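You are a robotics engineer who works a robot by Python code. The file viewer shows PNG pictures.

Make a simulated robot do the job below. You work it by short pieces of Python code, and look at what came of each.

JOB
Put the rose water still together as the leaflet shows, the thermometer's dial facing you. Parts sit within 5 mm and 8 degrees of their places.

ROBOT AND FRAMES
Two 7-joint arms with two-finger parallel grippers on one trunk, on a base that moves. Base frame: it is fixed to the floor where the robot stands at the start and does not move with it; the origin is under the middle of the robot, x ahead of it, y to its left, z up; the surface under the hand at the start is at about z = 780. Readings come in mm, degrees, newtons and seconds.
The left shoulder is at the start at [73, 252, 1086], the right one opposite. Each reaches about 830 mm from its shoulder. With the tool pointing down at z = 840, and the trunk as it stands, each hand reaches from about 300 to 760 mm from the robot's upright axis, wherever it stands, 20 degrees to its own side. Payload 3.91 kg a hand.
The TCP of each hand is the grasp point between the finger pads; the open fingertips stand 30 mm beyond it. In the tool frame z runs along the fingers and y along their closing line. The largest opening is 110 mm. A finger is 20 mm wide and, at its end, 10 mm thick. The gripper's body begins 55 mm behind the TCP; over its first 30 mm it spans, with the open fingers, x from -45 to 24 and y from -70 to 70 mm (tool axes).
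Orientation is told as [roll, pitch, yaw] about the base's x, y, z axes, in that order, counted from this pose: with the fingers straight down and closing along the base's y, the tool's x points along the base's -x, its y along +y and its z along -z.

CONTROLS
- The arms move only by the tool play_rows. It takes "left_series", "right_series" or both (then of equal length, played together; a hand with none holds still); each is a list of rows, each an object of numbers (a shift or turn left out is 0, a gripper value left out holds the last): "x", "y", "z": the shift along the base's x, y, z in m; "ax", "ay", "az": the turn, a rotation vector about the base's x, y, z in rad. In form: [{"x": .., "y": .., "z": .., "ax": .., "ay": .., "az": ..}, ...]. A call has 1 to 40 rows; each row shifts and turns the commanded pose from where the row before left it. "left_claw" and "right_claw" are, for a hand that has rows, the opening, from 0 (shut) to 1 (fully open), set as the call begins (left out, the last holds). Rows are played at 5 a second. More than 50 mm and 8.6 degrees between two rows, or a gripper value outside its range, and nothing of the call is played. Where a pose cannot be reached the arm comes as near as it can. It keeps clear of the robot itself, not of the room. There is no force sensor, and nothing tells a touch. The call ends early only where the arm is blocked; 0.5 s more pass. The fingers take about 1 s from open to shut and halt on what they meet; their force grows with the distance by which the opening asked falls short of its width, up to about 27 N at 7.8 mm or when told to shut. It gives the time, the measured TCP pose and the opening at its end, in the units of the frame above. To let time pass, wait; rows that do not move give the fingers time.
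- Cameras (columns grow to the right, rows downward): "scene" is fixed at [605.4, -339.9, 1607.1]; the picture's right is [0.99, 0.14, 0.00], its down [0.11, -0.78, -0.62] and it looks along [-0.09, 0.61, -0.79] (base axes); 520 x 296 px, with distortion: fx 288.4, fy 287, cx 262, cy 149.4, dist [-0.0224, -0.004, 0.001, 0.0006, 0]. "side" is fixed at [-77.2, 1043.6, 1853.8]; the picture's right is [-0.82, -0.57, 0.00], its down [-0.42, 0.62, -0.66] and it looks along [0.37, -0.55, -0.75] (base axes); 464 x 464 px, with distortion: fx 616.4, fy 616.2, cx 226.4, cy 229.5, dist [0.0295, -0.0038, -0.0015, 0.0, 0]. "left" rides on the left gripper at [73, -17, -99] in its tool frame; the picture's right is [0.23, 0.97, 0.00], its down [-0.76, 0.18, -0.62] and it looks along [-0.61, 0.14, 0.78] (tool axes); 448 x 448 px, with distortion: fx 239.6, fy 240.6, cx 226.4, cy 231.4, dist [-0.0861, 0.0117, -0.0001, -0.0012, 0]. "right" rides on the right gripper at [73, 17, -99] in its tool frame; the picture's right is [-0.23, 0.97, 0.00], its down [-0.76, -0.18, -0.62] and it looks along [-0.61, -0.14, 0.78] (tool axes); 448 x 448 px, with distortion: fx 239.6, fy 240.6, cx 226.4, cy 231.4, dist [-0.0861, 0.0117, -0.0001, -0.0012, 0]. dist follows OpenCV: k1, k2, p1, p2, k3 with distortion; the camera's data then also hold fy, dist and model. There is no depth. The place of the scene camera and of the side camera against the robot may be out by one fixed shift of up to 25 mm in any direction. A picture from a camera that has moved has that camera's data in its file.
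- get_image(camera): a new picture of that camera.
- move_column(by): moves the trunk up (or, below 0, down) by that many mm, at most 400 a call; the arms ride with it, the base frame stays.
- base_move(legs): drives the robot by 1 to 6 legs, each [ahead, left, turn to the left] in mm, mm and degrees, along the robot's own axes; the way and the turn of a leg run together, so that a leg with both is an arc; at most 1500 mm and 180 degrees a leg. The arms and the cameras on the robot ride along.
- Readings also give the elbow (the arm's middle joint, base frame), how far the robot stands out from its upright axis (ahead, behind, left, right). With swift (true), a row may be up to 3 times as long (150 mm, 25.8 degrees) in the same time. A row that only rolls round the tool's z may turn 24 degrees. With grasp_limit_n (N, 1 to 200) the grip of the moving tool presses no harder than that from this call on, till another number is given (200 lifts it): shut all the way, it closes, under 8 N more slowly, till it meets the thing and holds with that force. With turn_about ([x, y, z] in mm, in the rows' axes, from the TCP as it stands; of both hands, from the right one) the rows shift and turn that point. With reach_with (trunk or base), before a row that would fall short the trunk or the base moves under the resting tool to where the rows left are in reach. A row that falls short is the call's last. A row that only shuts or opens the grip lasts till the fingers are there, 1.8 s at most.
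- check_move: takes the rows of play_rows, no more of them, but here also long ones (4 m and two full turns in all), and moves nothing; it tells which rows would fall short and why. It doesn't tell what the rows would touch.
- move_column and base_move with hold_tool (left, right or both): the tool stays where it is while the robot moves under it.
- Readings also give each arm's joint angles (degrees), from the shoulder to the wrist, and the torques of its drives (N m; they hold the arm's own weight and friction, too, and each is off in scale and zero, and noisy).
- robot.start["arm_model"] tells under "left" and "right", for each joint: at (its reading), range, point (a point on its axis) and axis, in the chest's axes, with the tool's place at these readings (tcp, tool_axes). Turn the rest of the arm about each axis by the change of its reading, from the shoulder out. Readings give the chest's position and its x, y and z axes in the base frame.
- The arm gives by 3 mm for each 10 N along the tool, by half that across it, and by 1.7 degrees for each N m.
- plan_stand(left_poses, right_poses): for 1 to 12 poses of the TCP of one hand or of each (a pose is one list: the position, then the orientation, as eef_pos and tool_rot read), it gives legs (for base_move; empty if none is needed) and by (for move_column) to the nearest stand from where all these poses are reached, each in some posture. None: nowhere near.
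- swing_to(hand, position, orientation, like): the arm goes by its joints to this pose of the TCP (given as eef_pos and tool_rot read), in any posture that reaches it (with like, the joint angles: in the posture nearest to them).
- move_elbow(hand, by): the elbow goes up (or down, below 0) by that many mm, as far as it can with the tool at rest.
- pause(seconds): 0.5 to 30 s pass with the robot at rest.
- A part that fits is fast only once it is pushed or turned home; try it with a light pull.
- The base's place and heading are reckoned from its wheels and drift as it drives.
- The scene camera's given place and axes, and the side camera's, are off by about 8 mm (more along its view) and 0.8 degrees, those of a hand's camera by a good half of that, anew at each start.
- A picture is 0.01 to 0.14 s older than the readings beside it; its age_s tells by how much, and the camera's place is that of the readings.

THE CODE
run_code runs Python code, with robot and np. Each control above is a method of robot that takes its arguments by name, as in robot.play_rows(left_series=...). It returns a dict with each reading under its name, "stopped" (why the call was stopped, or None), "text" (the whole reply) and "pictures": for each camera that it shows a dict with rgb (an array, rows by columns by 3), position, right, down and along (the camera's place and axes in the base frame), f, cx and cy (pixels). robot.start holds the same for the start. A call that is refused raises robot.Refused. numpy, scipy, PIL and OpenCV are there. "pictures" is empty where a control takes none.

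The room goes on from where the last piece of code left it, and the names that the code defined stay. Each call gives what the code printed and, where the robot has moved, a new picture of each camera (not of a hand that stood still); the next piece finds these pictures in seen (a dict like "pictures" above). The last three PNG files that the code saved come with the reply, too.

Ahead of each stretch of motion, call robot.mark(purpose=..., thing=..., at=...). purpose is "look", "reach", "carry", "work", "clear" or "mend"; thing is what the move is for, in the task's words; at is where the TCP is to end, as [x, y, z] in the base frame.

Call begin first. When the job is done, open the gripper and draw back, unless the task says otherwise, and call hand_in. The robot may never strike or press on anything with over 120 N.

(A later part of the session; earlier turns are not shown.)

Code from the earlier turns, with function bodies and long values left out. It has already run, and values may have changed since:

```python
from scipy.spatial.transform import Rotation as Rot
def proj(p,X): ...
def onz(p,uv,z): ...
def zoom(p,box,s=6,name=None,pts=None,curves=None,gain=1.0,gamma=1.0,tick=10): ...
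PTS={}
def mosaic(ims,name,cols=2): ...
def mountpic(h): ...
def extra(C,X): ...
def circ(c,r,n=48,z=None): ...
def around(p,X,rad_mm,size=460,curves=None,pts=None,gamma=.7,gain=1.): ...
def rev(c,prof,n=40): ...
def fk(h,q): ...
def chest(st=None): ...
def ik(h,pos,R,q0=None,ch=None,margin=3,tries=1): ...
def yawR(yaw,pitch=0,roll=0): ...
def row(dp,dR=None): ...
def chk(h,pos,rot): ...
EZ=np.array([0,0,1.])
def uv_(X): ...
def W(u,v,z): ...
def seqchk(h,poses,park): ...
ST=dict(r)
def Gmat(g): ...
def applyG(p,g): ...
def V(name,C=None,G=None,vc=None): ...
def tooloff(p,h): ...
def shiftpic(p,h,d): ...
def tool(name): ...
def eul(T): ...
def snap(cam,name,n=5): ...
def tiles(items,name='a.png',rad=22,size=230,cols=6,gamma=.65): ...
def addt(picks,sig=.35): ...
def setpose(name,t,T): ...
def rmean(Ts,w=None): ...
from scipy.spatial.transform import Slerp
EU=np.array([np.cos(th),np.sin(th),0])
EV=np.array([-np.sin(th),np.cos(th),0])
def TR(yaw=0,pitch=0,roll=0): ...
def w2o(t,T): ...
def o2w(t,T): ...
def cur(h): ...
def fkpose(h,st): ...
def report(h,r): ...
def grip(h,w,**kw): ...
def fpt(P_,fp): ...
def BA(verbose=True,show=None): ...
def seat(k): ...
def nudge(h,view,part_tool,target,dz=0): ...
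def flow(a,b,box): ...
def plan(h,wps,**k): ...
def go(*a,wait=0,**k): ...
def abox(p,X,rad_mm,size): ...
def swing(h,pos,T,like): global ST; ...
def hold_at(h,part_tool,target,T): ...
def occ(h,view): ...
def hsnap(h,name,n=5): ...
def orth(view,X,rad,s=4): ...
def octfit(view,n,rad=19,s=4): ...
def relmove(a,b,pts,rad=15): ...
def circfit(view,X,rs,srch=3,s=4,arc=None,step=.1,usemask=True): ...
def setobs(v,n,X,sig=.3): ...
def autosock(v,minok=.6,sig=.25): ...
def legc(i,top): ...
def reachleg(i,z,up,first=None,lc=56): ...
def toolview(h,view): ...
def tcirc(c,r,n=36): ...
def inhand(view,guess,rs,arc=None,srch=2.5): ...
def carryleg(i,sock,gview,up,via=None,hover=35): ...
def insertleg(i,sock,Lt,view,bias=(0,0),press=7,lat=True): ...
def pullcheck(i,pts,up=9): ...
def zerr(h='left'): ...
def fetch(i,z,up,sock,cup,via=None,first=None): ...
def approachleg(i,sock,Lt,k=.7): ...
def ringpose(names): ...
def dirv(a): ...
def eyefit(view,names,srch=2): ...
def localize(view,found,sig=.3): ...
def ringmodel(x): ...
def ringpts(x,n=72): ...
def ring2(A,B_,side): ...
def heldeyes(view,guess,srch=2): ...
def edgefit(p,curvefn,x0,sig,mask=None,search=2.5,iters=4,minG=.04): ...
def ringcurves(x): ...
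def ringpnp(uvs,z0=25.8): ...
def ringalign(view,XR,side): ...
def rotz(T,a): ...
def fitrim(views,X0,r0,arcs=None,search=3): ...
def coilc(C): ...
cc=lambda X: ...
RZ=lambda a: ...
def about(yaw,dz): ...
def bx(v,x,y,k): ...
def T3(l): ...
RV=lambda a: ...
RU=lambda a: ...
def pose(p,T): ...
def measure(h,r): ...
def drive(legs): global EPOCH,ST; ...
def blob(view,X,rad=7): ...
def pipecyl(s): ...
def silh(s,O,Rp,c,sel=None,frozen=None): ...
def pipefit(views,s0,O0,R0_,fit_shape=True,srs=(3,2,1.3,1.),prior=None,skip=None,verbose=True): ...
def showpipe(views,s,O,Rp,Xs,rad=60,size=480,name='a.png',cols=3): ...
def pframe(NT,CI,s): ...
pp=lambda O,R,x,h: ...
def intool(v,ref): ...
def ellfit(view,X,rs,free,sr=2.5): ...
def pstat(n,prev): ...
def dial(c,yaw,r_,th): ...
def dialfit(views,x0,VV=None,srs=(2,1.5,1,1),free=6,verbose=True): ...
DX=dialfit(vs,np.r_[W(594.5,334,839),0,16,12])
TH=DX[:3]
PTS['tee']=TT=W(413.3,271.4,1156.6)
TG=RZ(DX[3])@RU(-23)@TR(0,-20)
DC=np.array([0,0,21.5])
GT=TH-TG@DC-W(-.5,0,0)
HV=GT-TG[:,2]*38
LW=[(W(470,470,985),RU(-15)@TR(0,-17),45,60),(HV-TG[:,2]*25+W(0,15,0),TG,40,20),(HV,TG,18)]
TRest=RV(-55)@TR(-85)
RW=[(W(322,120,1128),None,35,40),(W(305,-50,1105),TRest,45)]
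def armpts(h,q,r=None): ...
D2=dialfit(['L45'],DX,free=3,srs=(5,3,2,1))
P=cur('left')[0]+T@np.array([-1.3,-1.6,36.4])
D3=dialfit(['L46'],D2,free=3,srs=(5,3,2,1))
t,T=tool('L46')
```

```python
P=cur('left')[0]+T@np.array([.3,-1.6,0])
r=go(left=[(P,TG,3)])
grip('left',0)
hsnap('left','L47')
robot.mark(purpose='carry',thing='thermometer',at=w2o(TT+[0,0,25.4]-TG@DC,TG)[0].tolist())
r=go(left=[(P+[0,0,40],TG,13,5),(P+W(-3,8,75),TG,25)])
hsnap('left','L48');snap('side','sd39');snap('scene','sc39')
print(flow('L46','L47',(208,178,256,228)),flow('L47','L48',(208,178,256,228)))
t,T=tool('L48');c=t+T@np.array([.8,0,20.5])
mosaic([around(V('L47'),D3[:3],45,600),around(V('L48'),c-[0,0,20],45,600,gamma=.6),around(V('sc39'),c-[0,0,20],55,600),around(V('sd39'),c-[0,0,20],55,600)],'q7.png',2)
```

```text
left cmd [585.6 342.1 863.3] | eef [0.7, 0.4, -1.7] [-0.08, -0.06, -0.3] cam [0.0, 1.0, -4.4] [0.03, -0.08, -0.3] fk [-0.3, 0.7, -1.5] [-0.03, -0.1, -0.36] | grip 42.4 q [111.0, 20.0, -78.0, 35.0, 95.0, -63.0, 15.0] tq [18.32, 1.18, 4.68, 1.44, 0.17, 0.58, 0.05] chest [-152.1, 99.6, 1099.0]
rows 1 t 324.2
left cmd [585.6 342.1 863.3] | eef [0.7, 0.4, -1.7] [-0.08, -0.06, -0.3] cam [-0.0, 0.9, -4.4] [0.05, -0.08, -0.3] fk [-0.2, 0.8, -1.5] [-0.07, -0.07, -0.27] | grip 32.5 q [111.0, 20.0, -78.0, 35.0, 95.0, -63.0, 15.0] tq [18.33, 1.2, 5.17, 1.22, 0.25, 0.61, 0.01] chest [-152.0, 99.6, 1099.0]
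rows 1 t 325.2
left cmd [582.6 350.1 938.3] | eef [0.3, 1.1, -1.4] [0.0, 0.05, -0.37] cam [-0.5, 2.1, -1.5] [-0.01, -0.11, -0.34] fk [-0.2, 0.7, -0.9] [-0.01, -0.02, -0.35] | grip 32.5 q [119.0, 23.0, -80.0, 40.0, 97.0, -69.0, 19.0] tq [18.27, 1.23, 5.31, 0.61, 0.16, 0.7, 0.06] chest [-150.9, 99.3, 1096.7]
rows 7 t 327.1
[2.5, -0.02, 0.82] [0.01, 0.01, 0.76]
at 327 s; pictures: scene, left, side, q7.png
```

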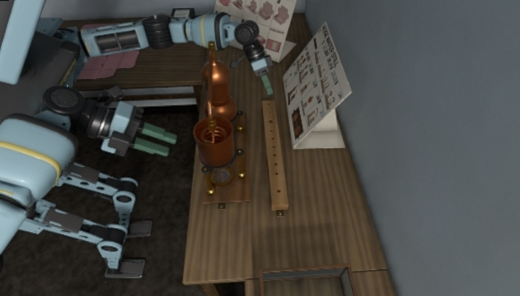

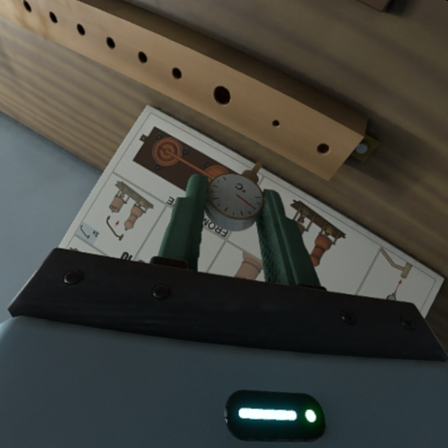

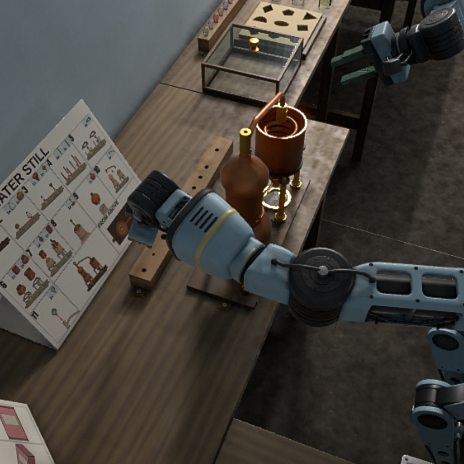

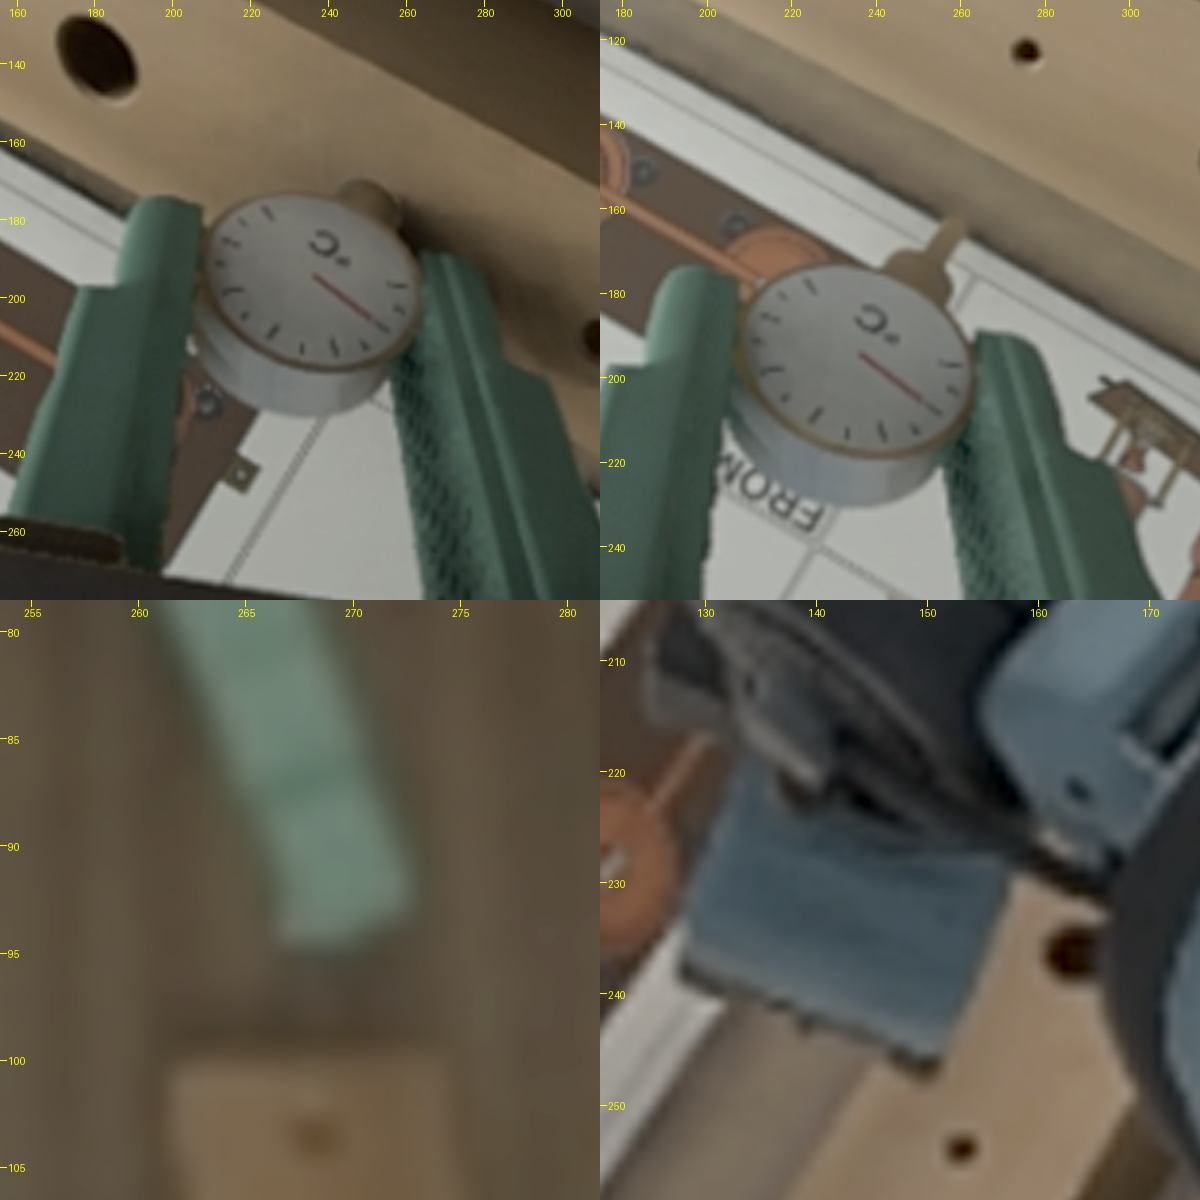

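```python
D4=dialfit(['L47'],D3+np.r_[W(0,1,0),0,0,0],free=4,srs=(4,3,2,1));t7,T7=tool('L47');DCh=T7.T@(D4[:3]-t7);dn=T7.T@(-EZ);print(DCh,dn)
t,T=tool('L48');D5=dialfit(['L48'],np.r_[t+T@DCh,D4[3:]],free=4,srs=(3,2,1));print(T.T@(D5[:3]-t))
for L_ in (25,35,40,43,46,50): print(L_,proj(V('L48'),t+T@(DCh+dn*L_))[0].round(1))
hole=onz(V('L48'),blob('L48',np.r_[TH[:2],816.3],6)[None],816.3).reshape(-1);print(uv_(hole),[ (uv_(onz(V('L48'),blob('L48',PTS[n],r_)[None],816.3).reshape(-1)-PTS[n])) for n,r_ in (('h4',9),('h5',12))])
print([ (uv_(onz(V('L47'),blob('L47',PTS[n],r_)[None],816.3).reshape(-1)-PTS[n])) for n,r_ in (('h5',12),)])
zoom(V('L48'),(232,152,276,196),20,name='q8.png',gamma=.6,tick=5,curves=[proj(V('L48'),np.array([t+T@(DCh+dn*L_) for L_ in np.arange(15,55,5)])),proj(V('L48'),circ(t+T@(DCh+dn*25.4),5.5)),proj(V('L48'),circ(t+T@(DCh+dn*44),2.2))])
```

```text
[591.7 334.9 842. ] [ 0.4 16.2 12.5] 51 0.19
[ 1.4 -0.1 20.6] [0.3 0.4 0.9]
[588.7 344.  918. ] [-1.2 16.2 12.5] 47 0.23
[ 1.2  0.2 21.2]
25 [250.1 176.9]
35 [256.1 168.3]
40 [258.9 164.2]
43 [260.5 161.8]
46 [262.1 159.4]
50 [264.2 156.4]
[592.3 334.9 816.3] [array([-0.2, -0.7, -0.5]), array([-0.4,  0.1,  0.6])]
[array([-0.7, -0.5,  0.6])]
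at 327 s; pictures: q8.png
```

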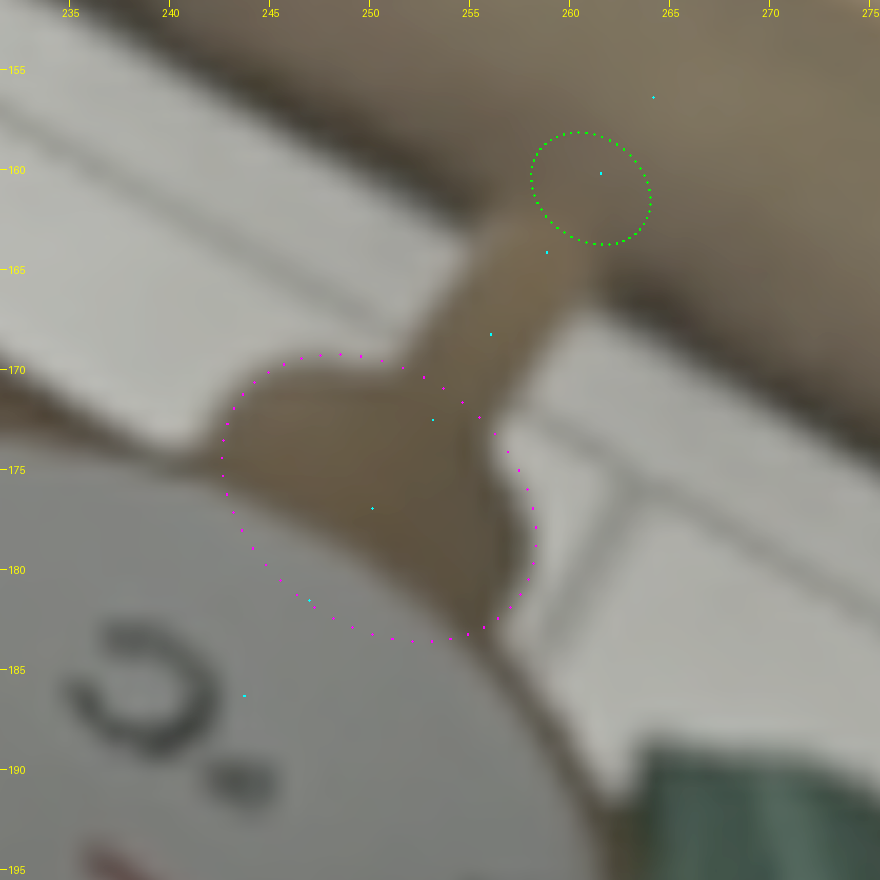

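```python
TIPt=DCh+dn*40+T7.T@W(.4,-.1,0)
H=TT+[0,0,10]-TG@TIPt-W(-.3,.5,-1);print(uv_(H))
r=go(left=[(W(565,395,1090),TG,48,70),(W(480,340,1250),TG,48,45),(H+[0,0,16],TG,36,12),(H,TG,10)])
if r:
    hsnap('left','L49');snap('side','sd40');snap('scene','sc40')
    t,T=tool('L49');tip=t+T@TIPt;print(uv_(tip),flow('L48','L49',(212,180,256,222)))
    cs=[circ(TT,9.3),circ(TT,3),circ(tip,2),np.array([tip-[0,0,k] for k in range(0,12,2)])]
    mosaic([around(V('L49'),TT+[0,0,8],25,800,curves=cs,gamma=.6),around(V('sc40'),TT+[0,0,20],50,500,curves=cs,gamma=.6),around(V('sd40'),TT+[0,0,20],50,500,curves=cs)],'q9.png',3)
```

```text
[ 407.4  278.8 1225.8]
left cmd [ 407.4  278.8 1225.8] | eef [-0.1, 1.4, -2.7] [0.02, -0.05, -0.27] cam [-1.5, 2.1, -2.6] [-0.04, -0.07, -0.24] fk [0.8, 1.7, -2.6] [-0.03, 0.02, -0.27] | grip 32.5 q [145.0, 32.0, -74.0, 77.0, 103.0, -92.0, 56.0] tq [14.38, -0.98, 6.98, -2.83, -0.05, 0.83, -0.07] chest [-150.9, 100.5, 1098.6]
rows 14 t 330.2
[ 412.8  272.6 1165. ] [0.17, 0.16, 0.94]
at 330 s; pictures: scene, left, side
```

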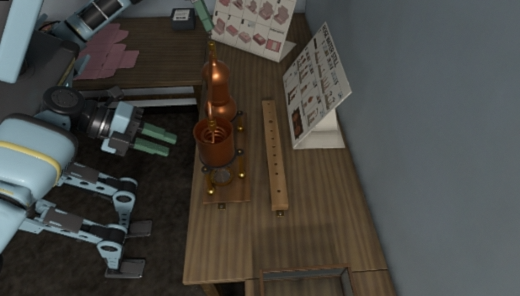

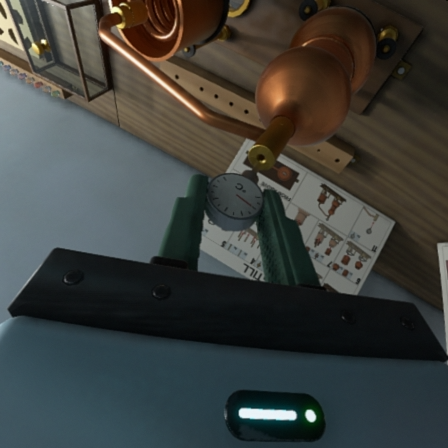

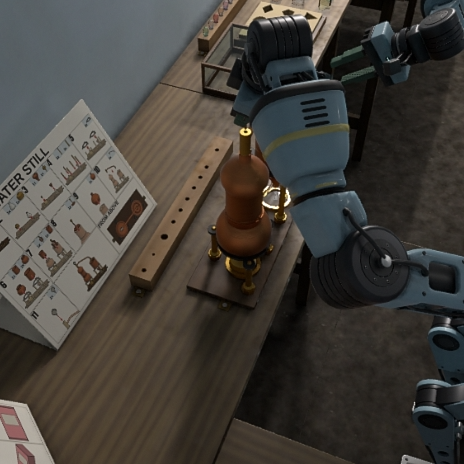

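```python
X1,s,d=circfit('L49',TT,[(9.3,-1),(3,1)],srch=3);print(uv_(X1),s,d)
X2,n_,m_=ellfit('L49',X1,[9.4,3],[EU,EV],sr=1.5);print(uv_(X2),n_,m_)
X3,n_,m_=ellfit('L49',X1,[9.4],[EU,EV,EZ],sr=1.5);print(uv_(X3),n_,m_)
for n in ['tLl','tLr']: print(n,circfit('L49',PTS[n],[(3.7,-1)],srch=3)[1:])
for n in ['h0','h1','h2','h3','h4']:
    b=blob('L49',PTS[n],8);print(n,None if b is None else (b-proj(V('L49'),PTS[n])[0]).round(1))
cs=[circ(X2,9.4),circ(X2,3),circ(tip,2),np.array([tip-[0,0,k] for k in range(0,12,2)])]
cs2=[circ(TT,9.3),circ(TT,3),circ(tip,2),np.array([tip+[0,0,k] for k in range(0,16,2)])]
mosaic([around(V('L49'),TT+[0,0,5],20,640,curves=cs,gamma=.6),around(V('sd40'),TT+[0,0,10],25,640,curves=cs2),around(V('L49'),TT+[0,0,5],20,640,gamma=.6),around(V('sc40'),TT+[0,0,20],45,640,curves=cs2,gamma=.6)],'r1.png',2)
```

```text
[ 413.1  270.  1156.6] 0.82 [-0.2, -1.4]
[ 412.7  270.1 1156.6] 82 0.37
[ 403.4  272.2 1169.5] 51 0.19
tLl (1.15, [-2.1, -0.7])
tLr (1.15, [-0.5, -1.0])
h0 [ 0.  -0.2]
h1 [ 0.1 -0.3]
h2 [ 0.1 -0.3]
h3 [ 0.2 -0.2]
h4 [-0.  -0.8]
at 330 s; pictures: r1.png
```

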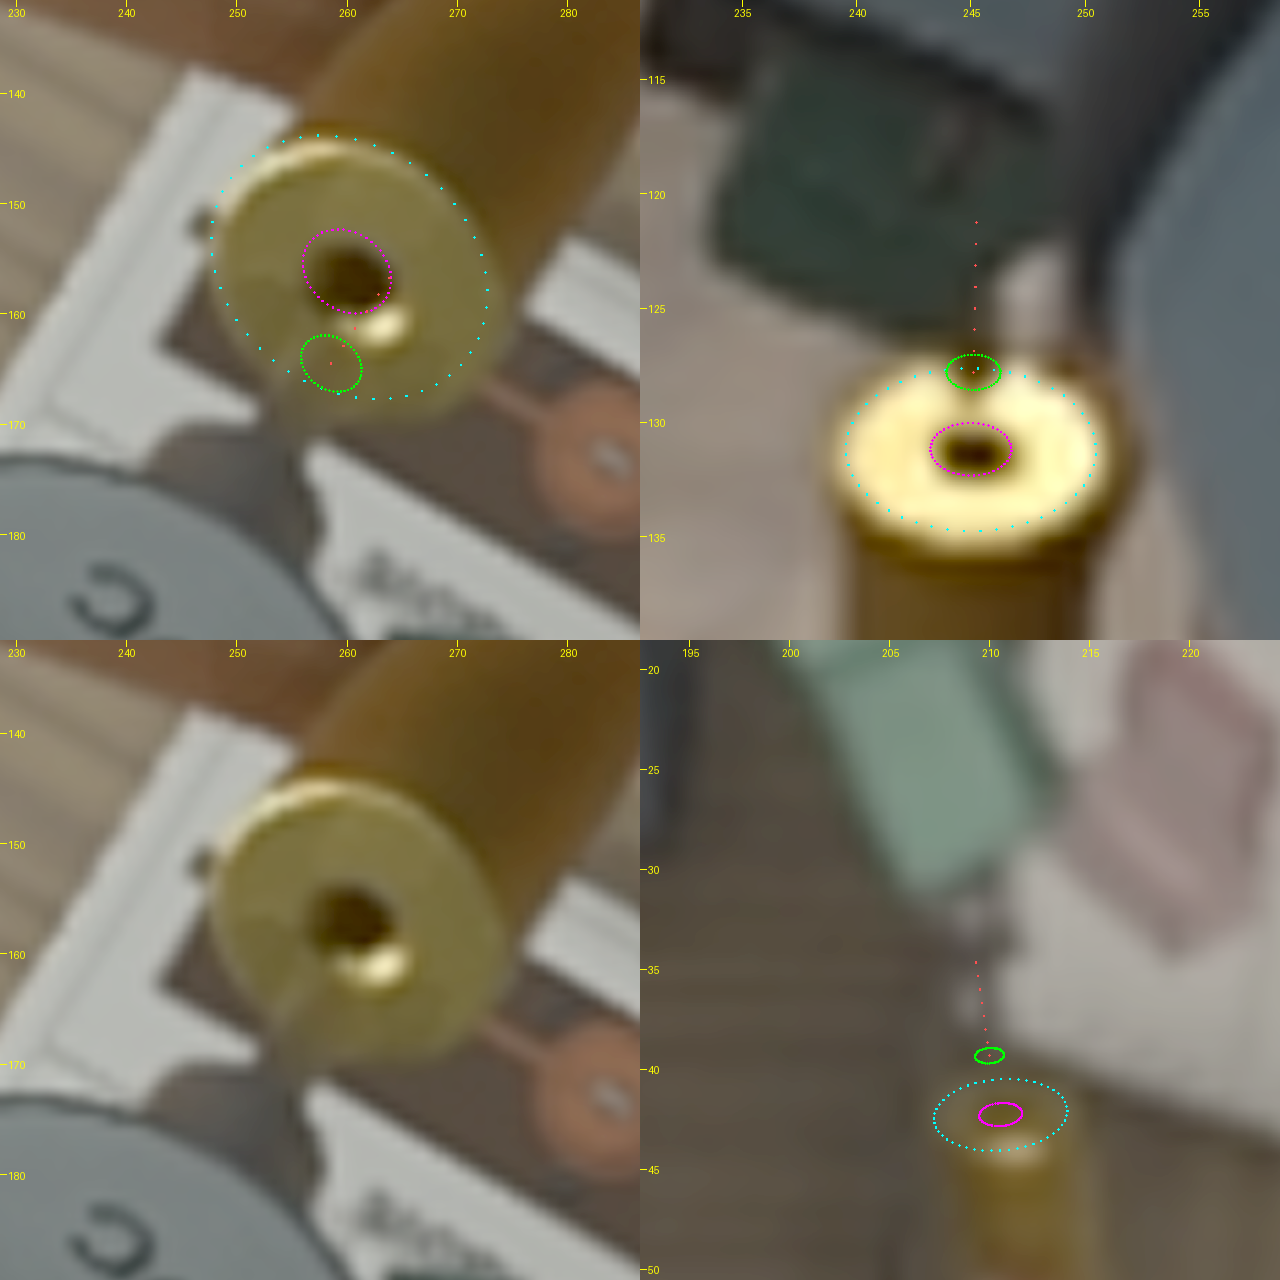

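```python
Xh=onz(V('L49'),np.array([[260.9,157.4]]),1156.6).reshape(-1);print(uv_(Xh))
P=nudge('left','L49',TIPt,Xh)
z49=zerr('left')
r=go(left=[(P+[0,0,-3],TG,4,1),(P+[0,0,-12.5],TG,3)])
def tstat(n,prev):
    v='L%d'%n;hsnap('left',v);snap('side','sd%d'%(n-9));snap('scene','sc%d'%(n-9))
    t,T=tool(v);tip=t+T@TIPt;print('zerr',z49.round(1),zerr('left').round(1),uv_(tip),flow(prev,v,(212,180,256,222)))
    mosaic([zoom(V(v),(225,140,290,205),10,gamma=.6),zoom(V('sd%d'%(n-9)),(228,112,262,160),13.5,gamma=.8,tick=5),zoom(V('sc%d'%(n-9)),(196,20,224,56),18,gamma=.6,tick=5)],'t%d.png'%n,3)
tstat(50,'L49')
```

```text
[ 413.2  271.1 1156.6]
correction [ 0.5 -1.5  0. ]
left cmd [ 407.9  277.2 1213.3] | eef [0.0, 1.1, -1.4] [0.03, -0.15, -0.37] cam [0.2, 0.3, -1.7] [0.0, -0.15, -0.41] fk [0.4, 0.8, -1.4] [0.05, -0.2, -0.41] | grip 32.5 q [144.0, 33.0, -74.0, 79.0, 102.0, -91.0, 57.0] tq [13.24, -0.72, 7.04, -1.95, 0.09, 0.6, 0.06] chest [-151.0, 100.3, 1098.7]
rows 5 t 331.6
zerr -2.6 -1.6 [ 414.3  270.1 1153.6] [0.01, 0.03, 0.98]
at 332 s; pictures: scene, left, side, t50.png
```

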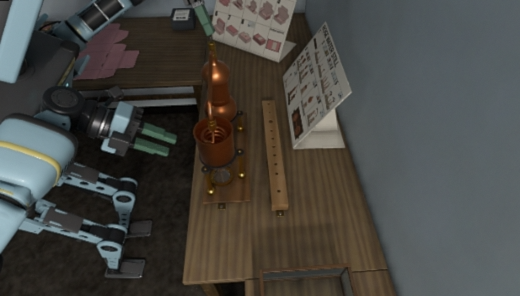

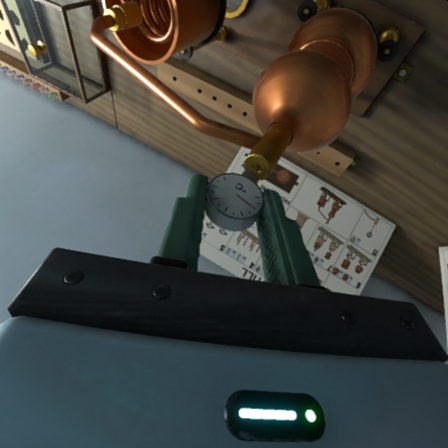

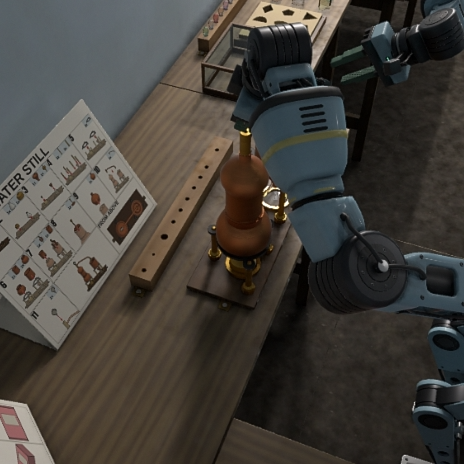

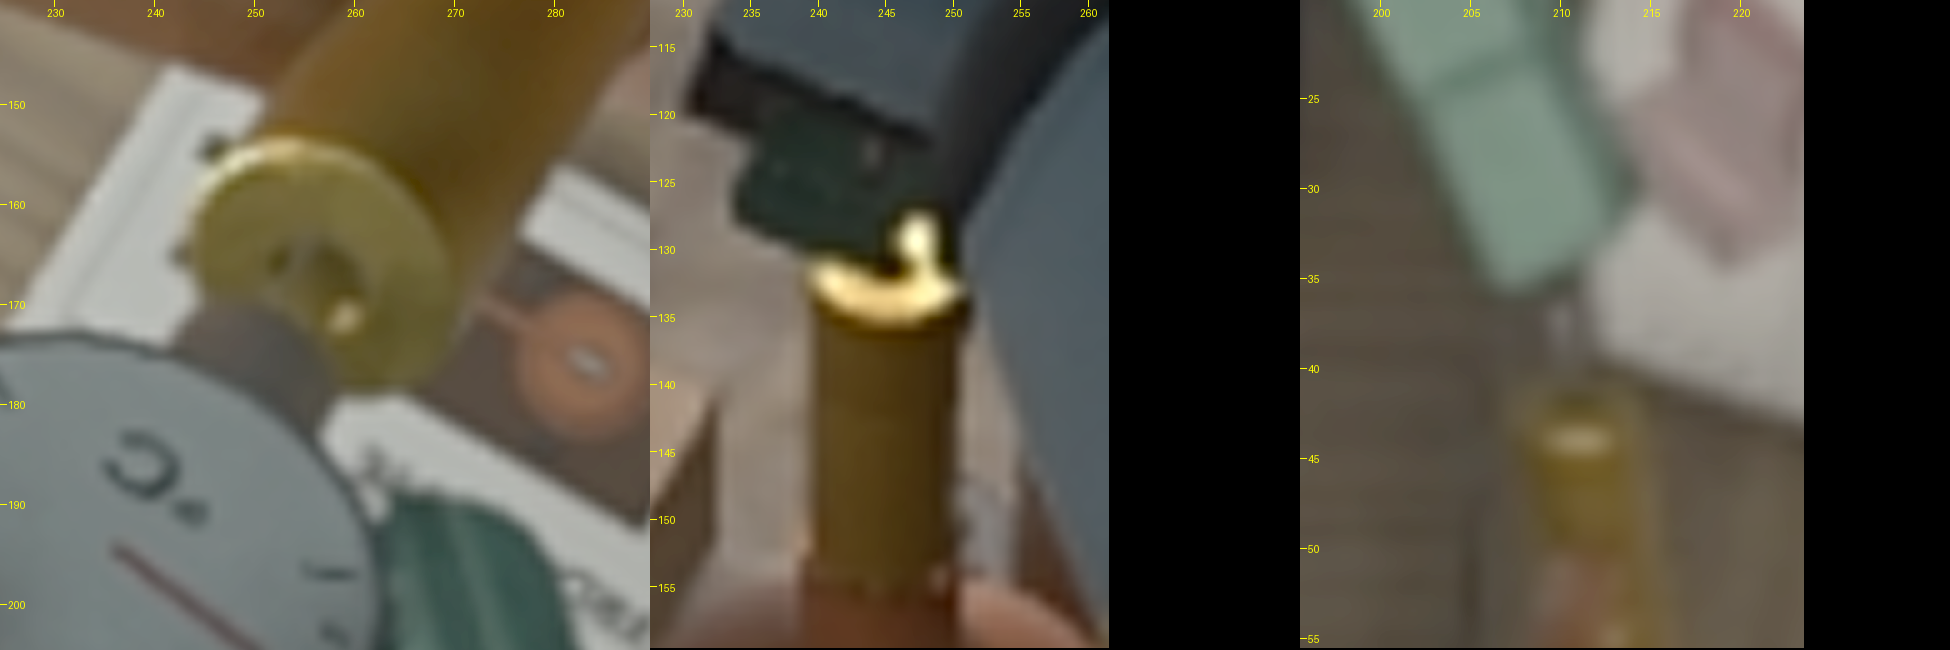

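```python
P=cur('left')[0]+W(-.4,.3,-14.5)
robot.mark(purpose='work',thing='thermometer',at=w2o(P,TG)[0].tolist())
r=go(left=[(P,TG,4)])
tstat(51,'L50')
```

```text
left cmd [ 407.5  277.5 1198.8] | eef [-0.3, 1.4, 2.3] [-0.37, -0.62, -0.13] cam [-1.7, 0.9, 1.4] [-0.37, -0.63, -0.18] fk [-2.3, 1.7, 1.5] [-0.41, -0.64, -0.15] | grip 32.6 q [143.0, 35.0, -75.0, 82.0, 102.0, -89.0, 58.0] tq [10.16, -0.88, 4.3, -1.03, 0.6, -0.89, 0.14] chest [-152.5, 99.5, 1097.2]
rows 4 t 332.9
zerr -2.6 1.9 [ 413.3  270.4 1142.6] [-0.09, -0.01, 0.98]
at 333 s; pictures: scene, left, side, t51.png
```

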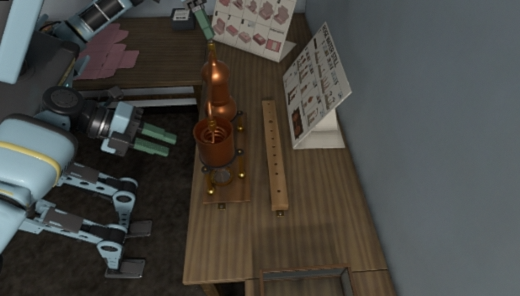

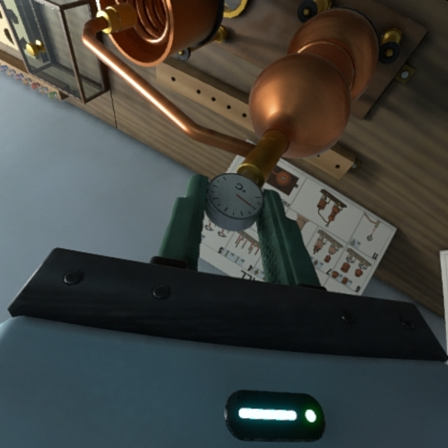

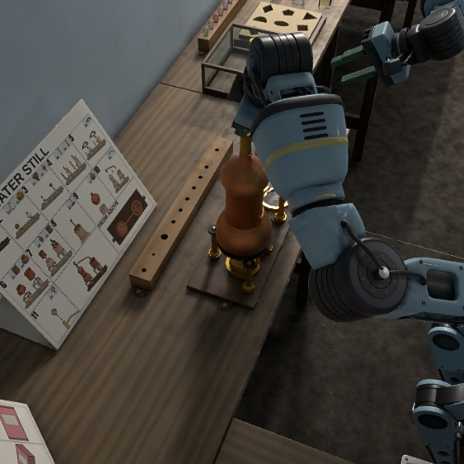

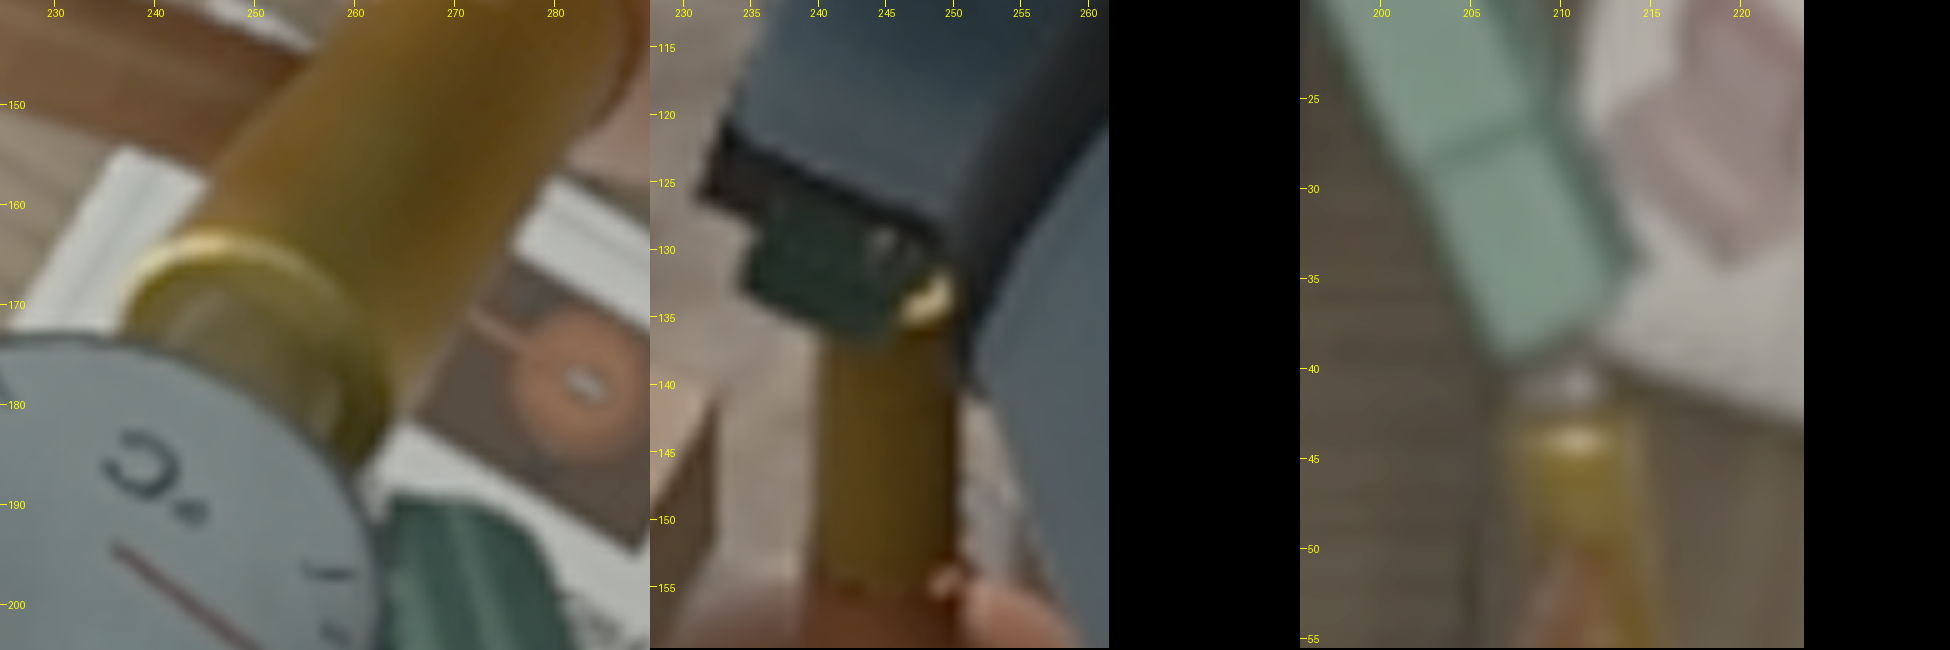

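```python
P=cur('left')[0]+W(.5,0,-3)
r=go(left=[(P,TG,3)])
tstat(52,'L51')
print(flow('L51','L52',(232,150,280,176)),flow('L51','L52',(255,60,350,150)),flow('sd42','sd43',(222,150,262,200)),flow('sc42','sc43',(204,115,220,132)))
```

```text
left cmd [ 408.   277.5 1195.8] | eef [-0.2, 1.6, 5.1] [-0.45, -0.73, -0.16] cam [-1.6, 1.0, 4.3] [-0.55, -0.72, -0.19] fk [-2.0, 1.7, 4.1] [-0.6, -0.73, -0.14] | grip 32.6 q [143.0, 35.0, -75.0, 82.0, 102.0, -88.0, 58.0] tq [8.32, -2.49, 2.76, -1.17, 0.53, -1.62, -0.06] chest [-152.9, 99.4, 1097.2]
rows 2 t 333.6
zerr -2.6 4.7 [ 414.   270.4 1142.5] [-0.05, 0.0, 1.0]
[0.14, -0.06, 1.0] [0.49, -0.25, 1.0] [-0.08, 0.12, 0.99] [0.02, 0.04, 0.98]
at 334 s; pictures: scene, side, t52.png
```

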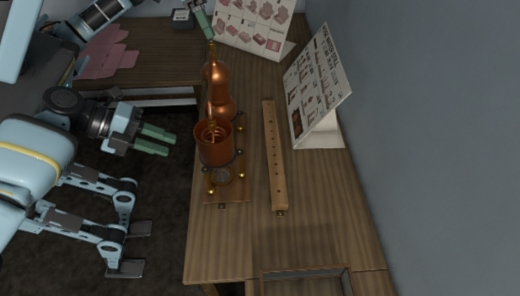

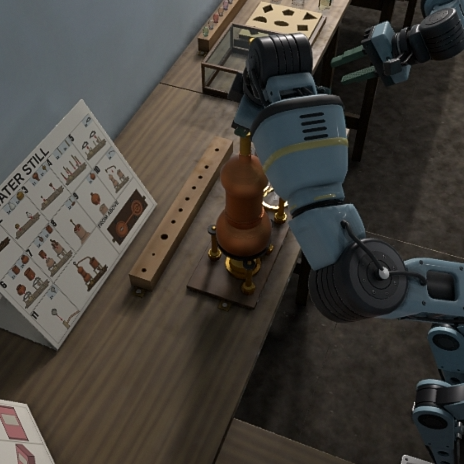

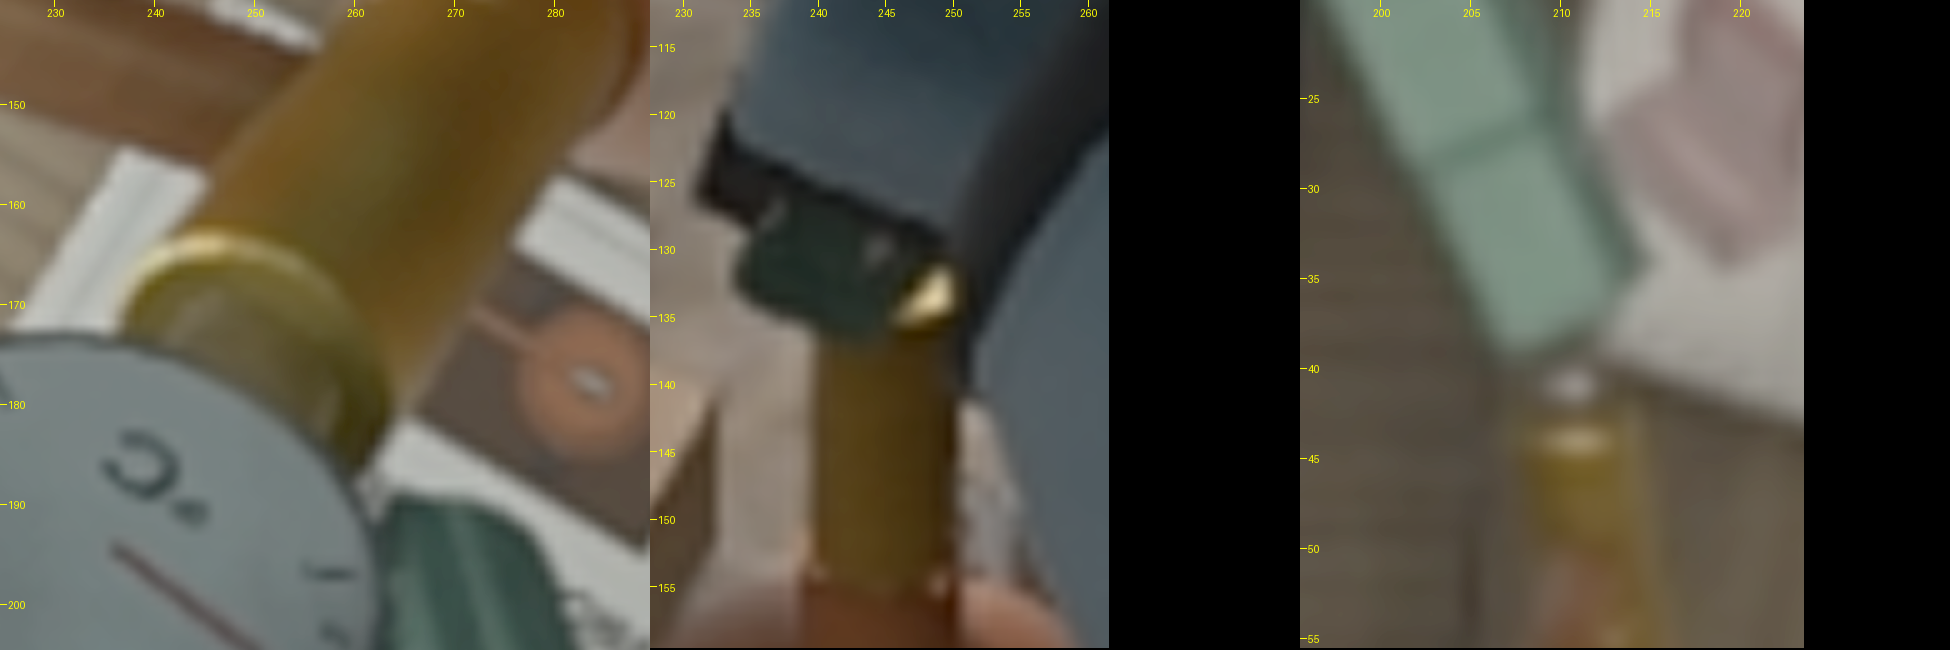

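```python
P=cur('left')[0]+W(-.3,0,6.8)
robot.mark(purpose='clear',thing='thermometer',at=w2o(W(320,440,1200),TG)[0].tolist())
r=go(left=[(P,TG,4)])
hsnap('left','L53');print(zerr('left'),flow('L52','L53',(232,150,280,176)))
r=go(left=[(P-TG[:,2]*45,TG,16)],lc=56,wait=3)
hsnap('left','L54');snap('side','sd45');snap('scene','sc45')
Dc=TT+[0,0,25.4]
D6=dialfit(['L54','sc45'],np.r_[Dc,0,16.2,12.5],free=4,srs=(4,3,2,1))
mosaic([around(V('L54'),Dc-[0,0,10],45,700,curves=list(dial(D6[:3],*D6[3:])[:2]),gamma=.6),around(V('sc45'),Dc-[0,0,10],50,500,gamma=.6),around(V('sd45'),Dc-[0,0,10],50,500)],'u1.png',3)
```

```text
left cmd [ 407.7  277.5 1202.6] | eef [-0.5, 0.5, -2.4] [-0.17, -0.08, -0.13] cam [-1.1, 1.3, -2.3] [-0.12, -0.17, -0.15] fk [-1.1, 1.1, -2.8] [-0.16, -0.06, -0.12] | grip 32.3 q [143.0, 34.0, -75.0, 81.0, 103.0, -89.0, 58.0] tq [14.0, -1.88, 6.64, -2.56, 0.15, 0.64, -0.01] chest [-152.4, 99.9, 1097.0]
rows 2 t 334.2
-2.338099542377222 [-0.57, 0.36, 0.98]
left cmd [ 392.1  293.8 1241.5] | eef [-0.3, 0.8, -2.5] [-0.15, -0.18, -0.13] cam [-1.8, -0.1, -2.2] [-0.2, -0.11, -0.18] fk [-1.0, 0.0, -3.0] [-0.15, 0.05, -0.28] | grip 55.3 q [147.0, 34.0, -73.0, 78.0, 105.0, -94.0, 57.0] tq [13.32, -0.91, 7.07, -2.39, -0.03, 0.74, 0.04] chest [-152.2, 99.8, 1097.1]
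rows 7 t 336.3
[ 411.9  269.8 1181.9] [ 2.9 16.2 12.5] 165 0.31
at 336 s; pictures: scene, left, side
```

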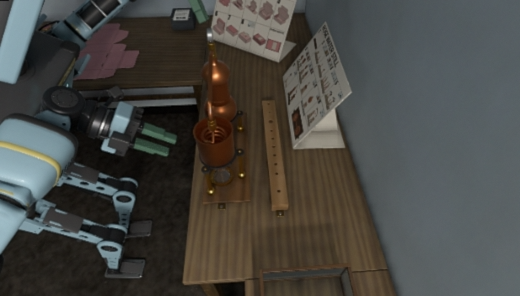

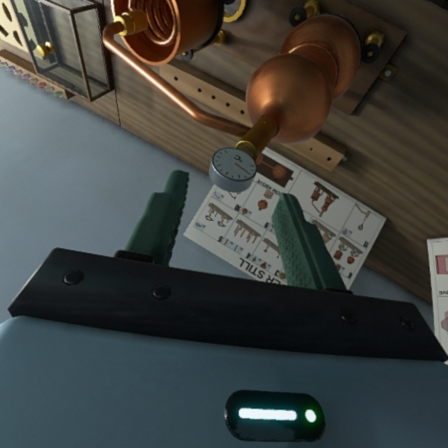

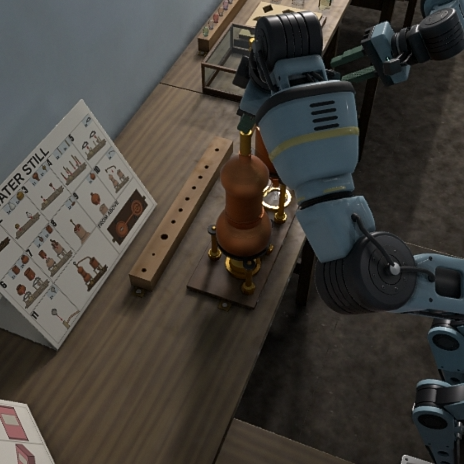

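```python
for y0 in (-3,0,3): dialfit(['L54'],np.r_[D6[:3],y0,16.2,12.5],free=4,srs=(2,1.5,1,1))
print('rack, same method');[dialfit(['L45'],np.r_[D2[:3],y0,16.2,12.5],free=4,srs=(2,1.5,1,1)) for y0 in (-3,3)]
mosaic([around(V('L54'),Dc-[0,0,5],35,700,curves=list(dial(D6[:3],0,*D6[4:])[:2]),gamma=.6),around(V('sc45'),Dc-[0,0,10],50,500,gamma=.6)],'u2.png',2)
```

```text
[ 411.7  269.8 1182.1] [ 2.3 16.2 12.5] 85 0.24
[ 411.9  269.7 1181.9] [ 2.  16.2 12.5] 85 0.18
[ 411.7  269.8 1182.1] [ 2.3 16.2 12.5] 85 0.23
rack, same method
[591.  335.4 841.8] [ 4.6 16.2 12.5] 78 0.21
[591.  335.4 841.8] [ 4.8 16.2 12.5] 81 0.2
at 336 s; pictures: u2.png
```

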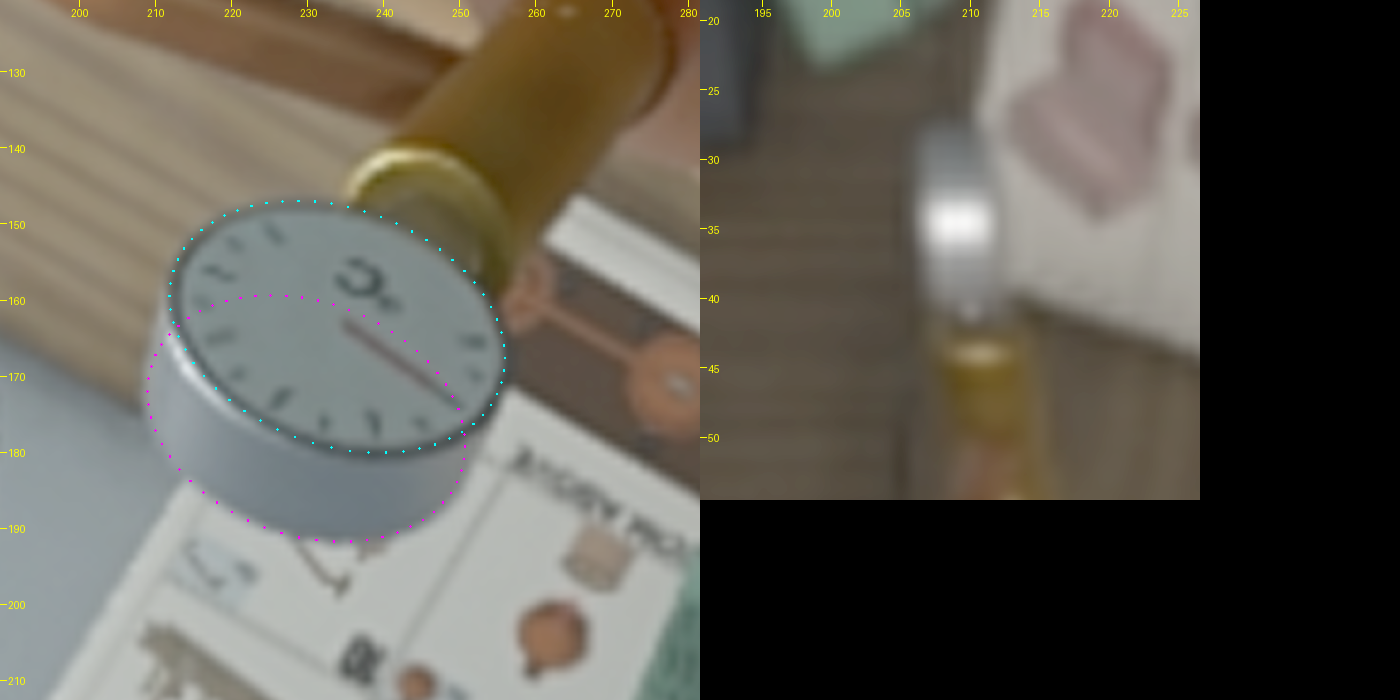

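```python
TE=TR(-35,-45);PE=W(285,445,1150)
robot.mark(purpose='clear',thing='thermometer',at=w2o(PE,TE)[0].tolist())
r=go(left=[(W(345,365,1255),Slerp([0,1],Rot.from_matrix([TG,TE]))(.3).as_matrix(),40,45),(PE,TE,45)])
hsnap('left','L55');hsnap('right','R61');snap('side','sd46');snap('scene','sc46')
I=zoom(V('L55'),(0,0,448,290),3,gamma=.65,tick=0).rotate(180);I.save('v1.png')
mosaic([zoom(V('sd46'),(175,75,325,315),4,gamma=.8,tick=0),zoom(V('sc46'),(180,20,260,215),4.9,gamma=.7,tick=0)],'v2.png',2)
```

```text
left cmd [ 285.  445. 1150.] | eef [0.3, 1.2, -0.3] [-0.06, 0.04, -0.05] cam [-1.2, -0.0, -2.1] [-0.01, 0.14, -0.18] fk [-1.1, 0.8, -2.4] [-0.08, 0.18, -0.15] | grip 55.3 q [134.0, 79.0, -66.0, 121.0, 104.0, -76.0, 12.0] tq [7.42, -2.74, 6.69, -4.07, -0.1, 0.85, 0.02] chest [-152.2, 99.9, 1096.7]
rows 10 t 338.7
at 339 s; pictures: scene, left, side, v1.png, v2.png
```

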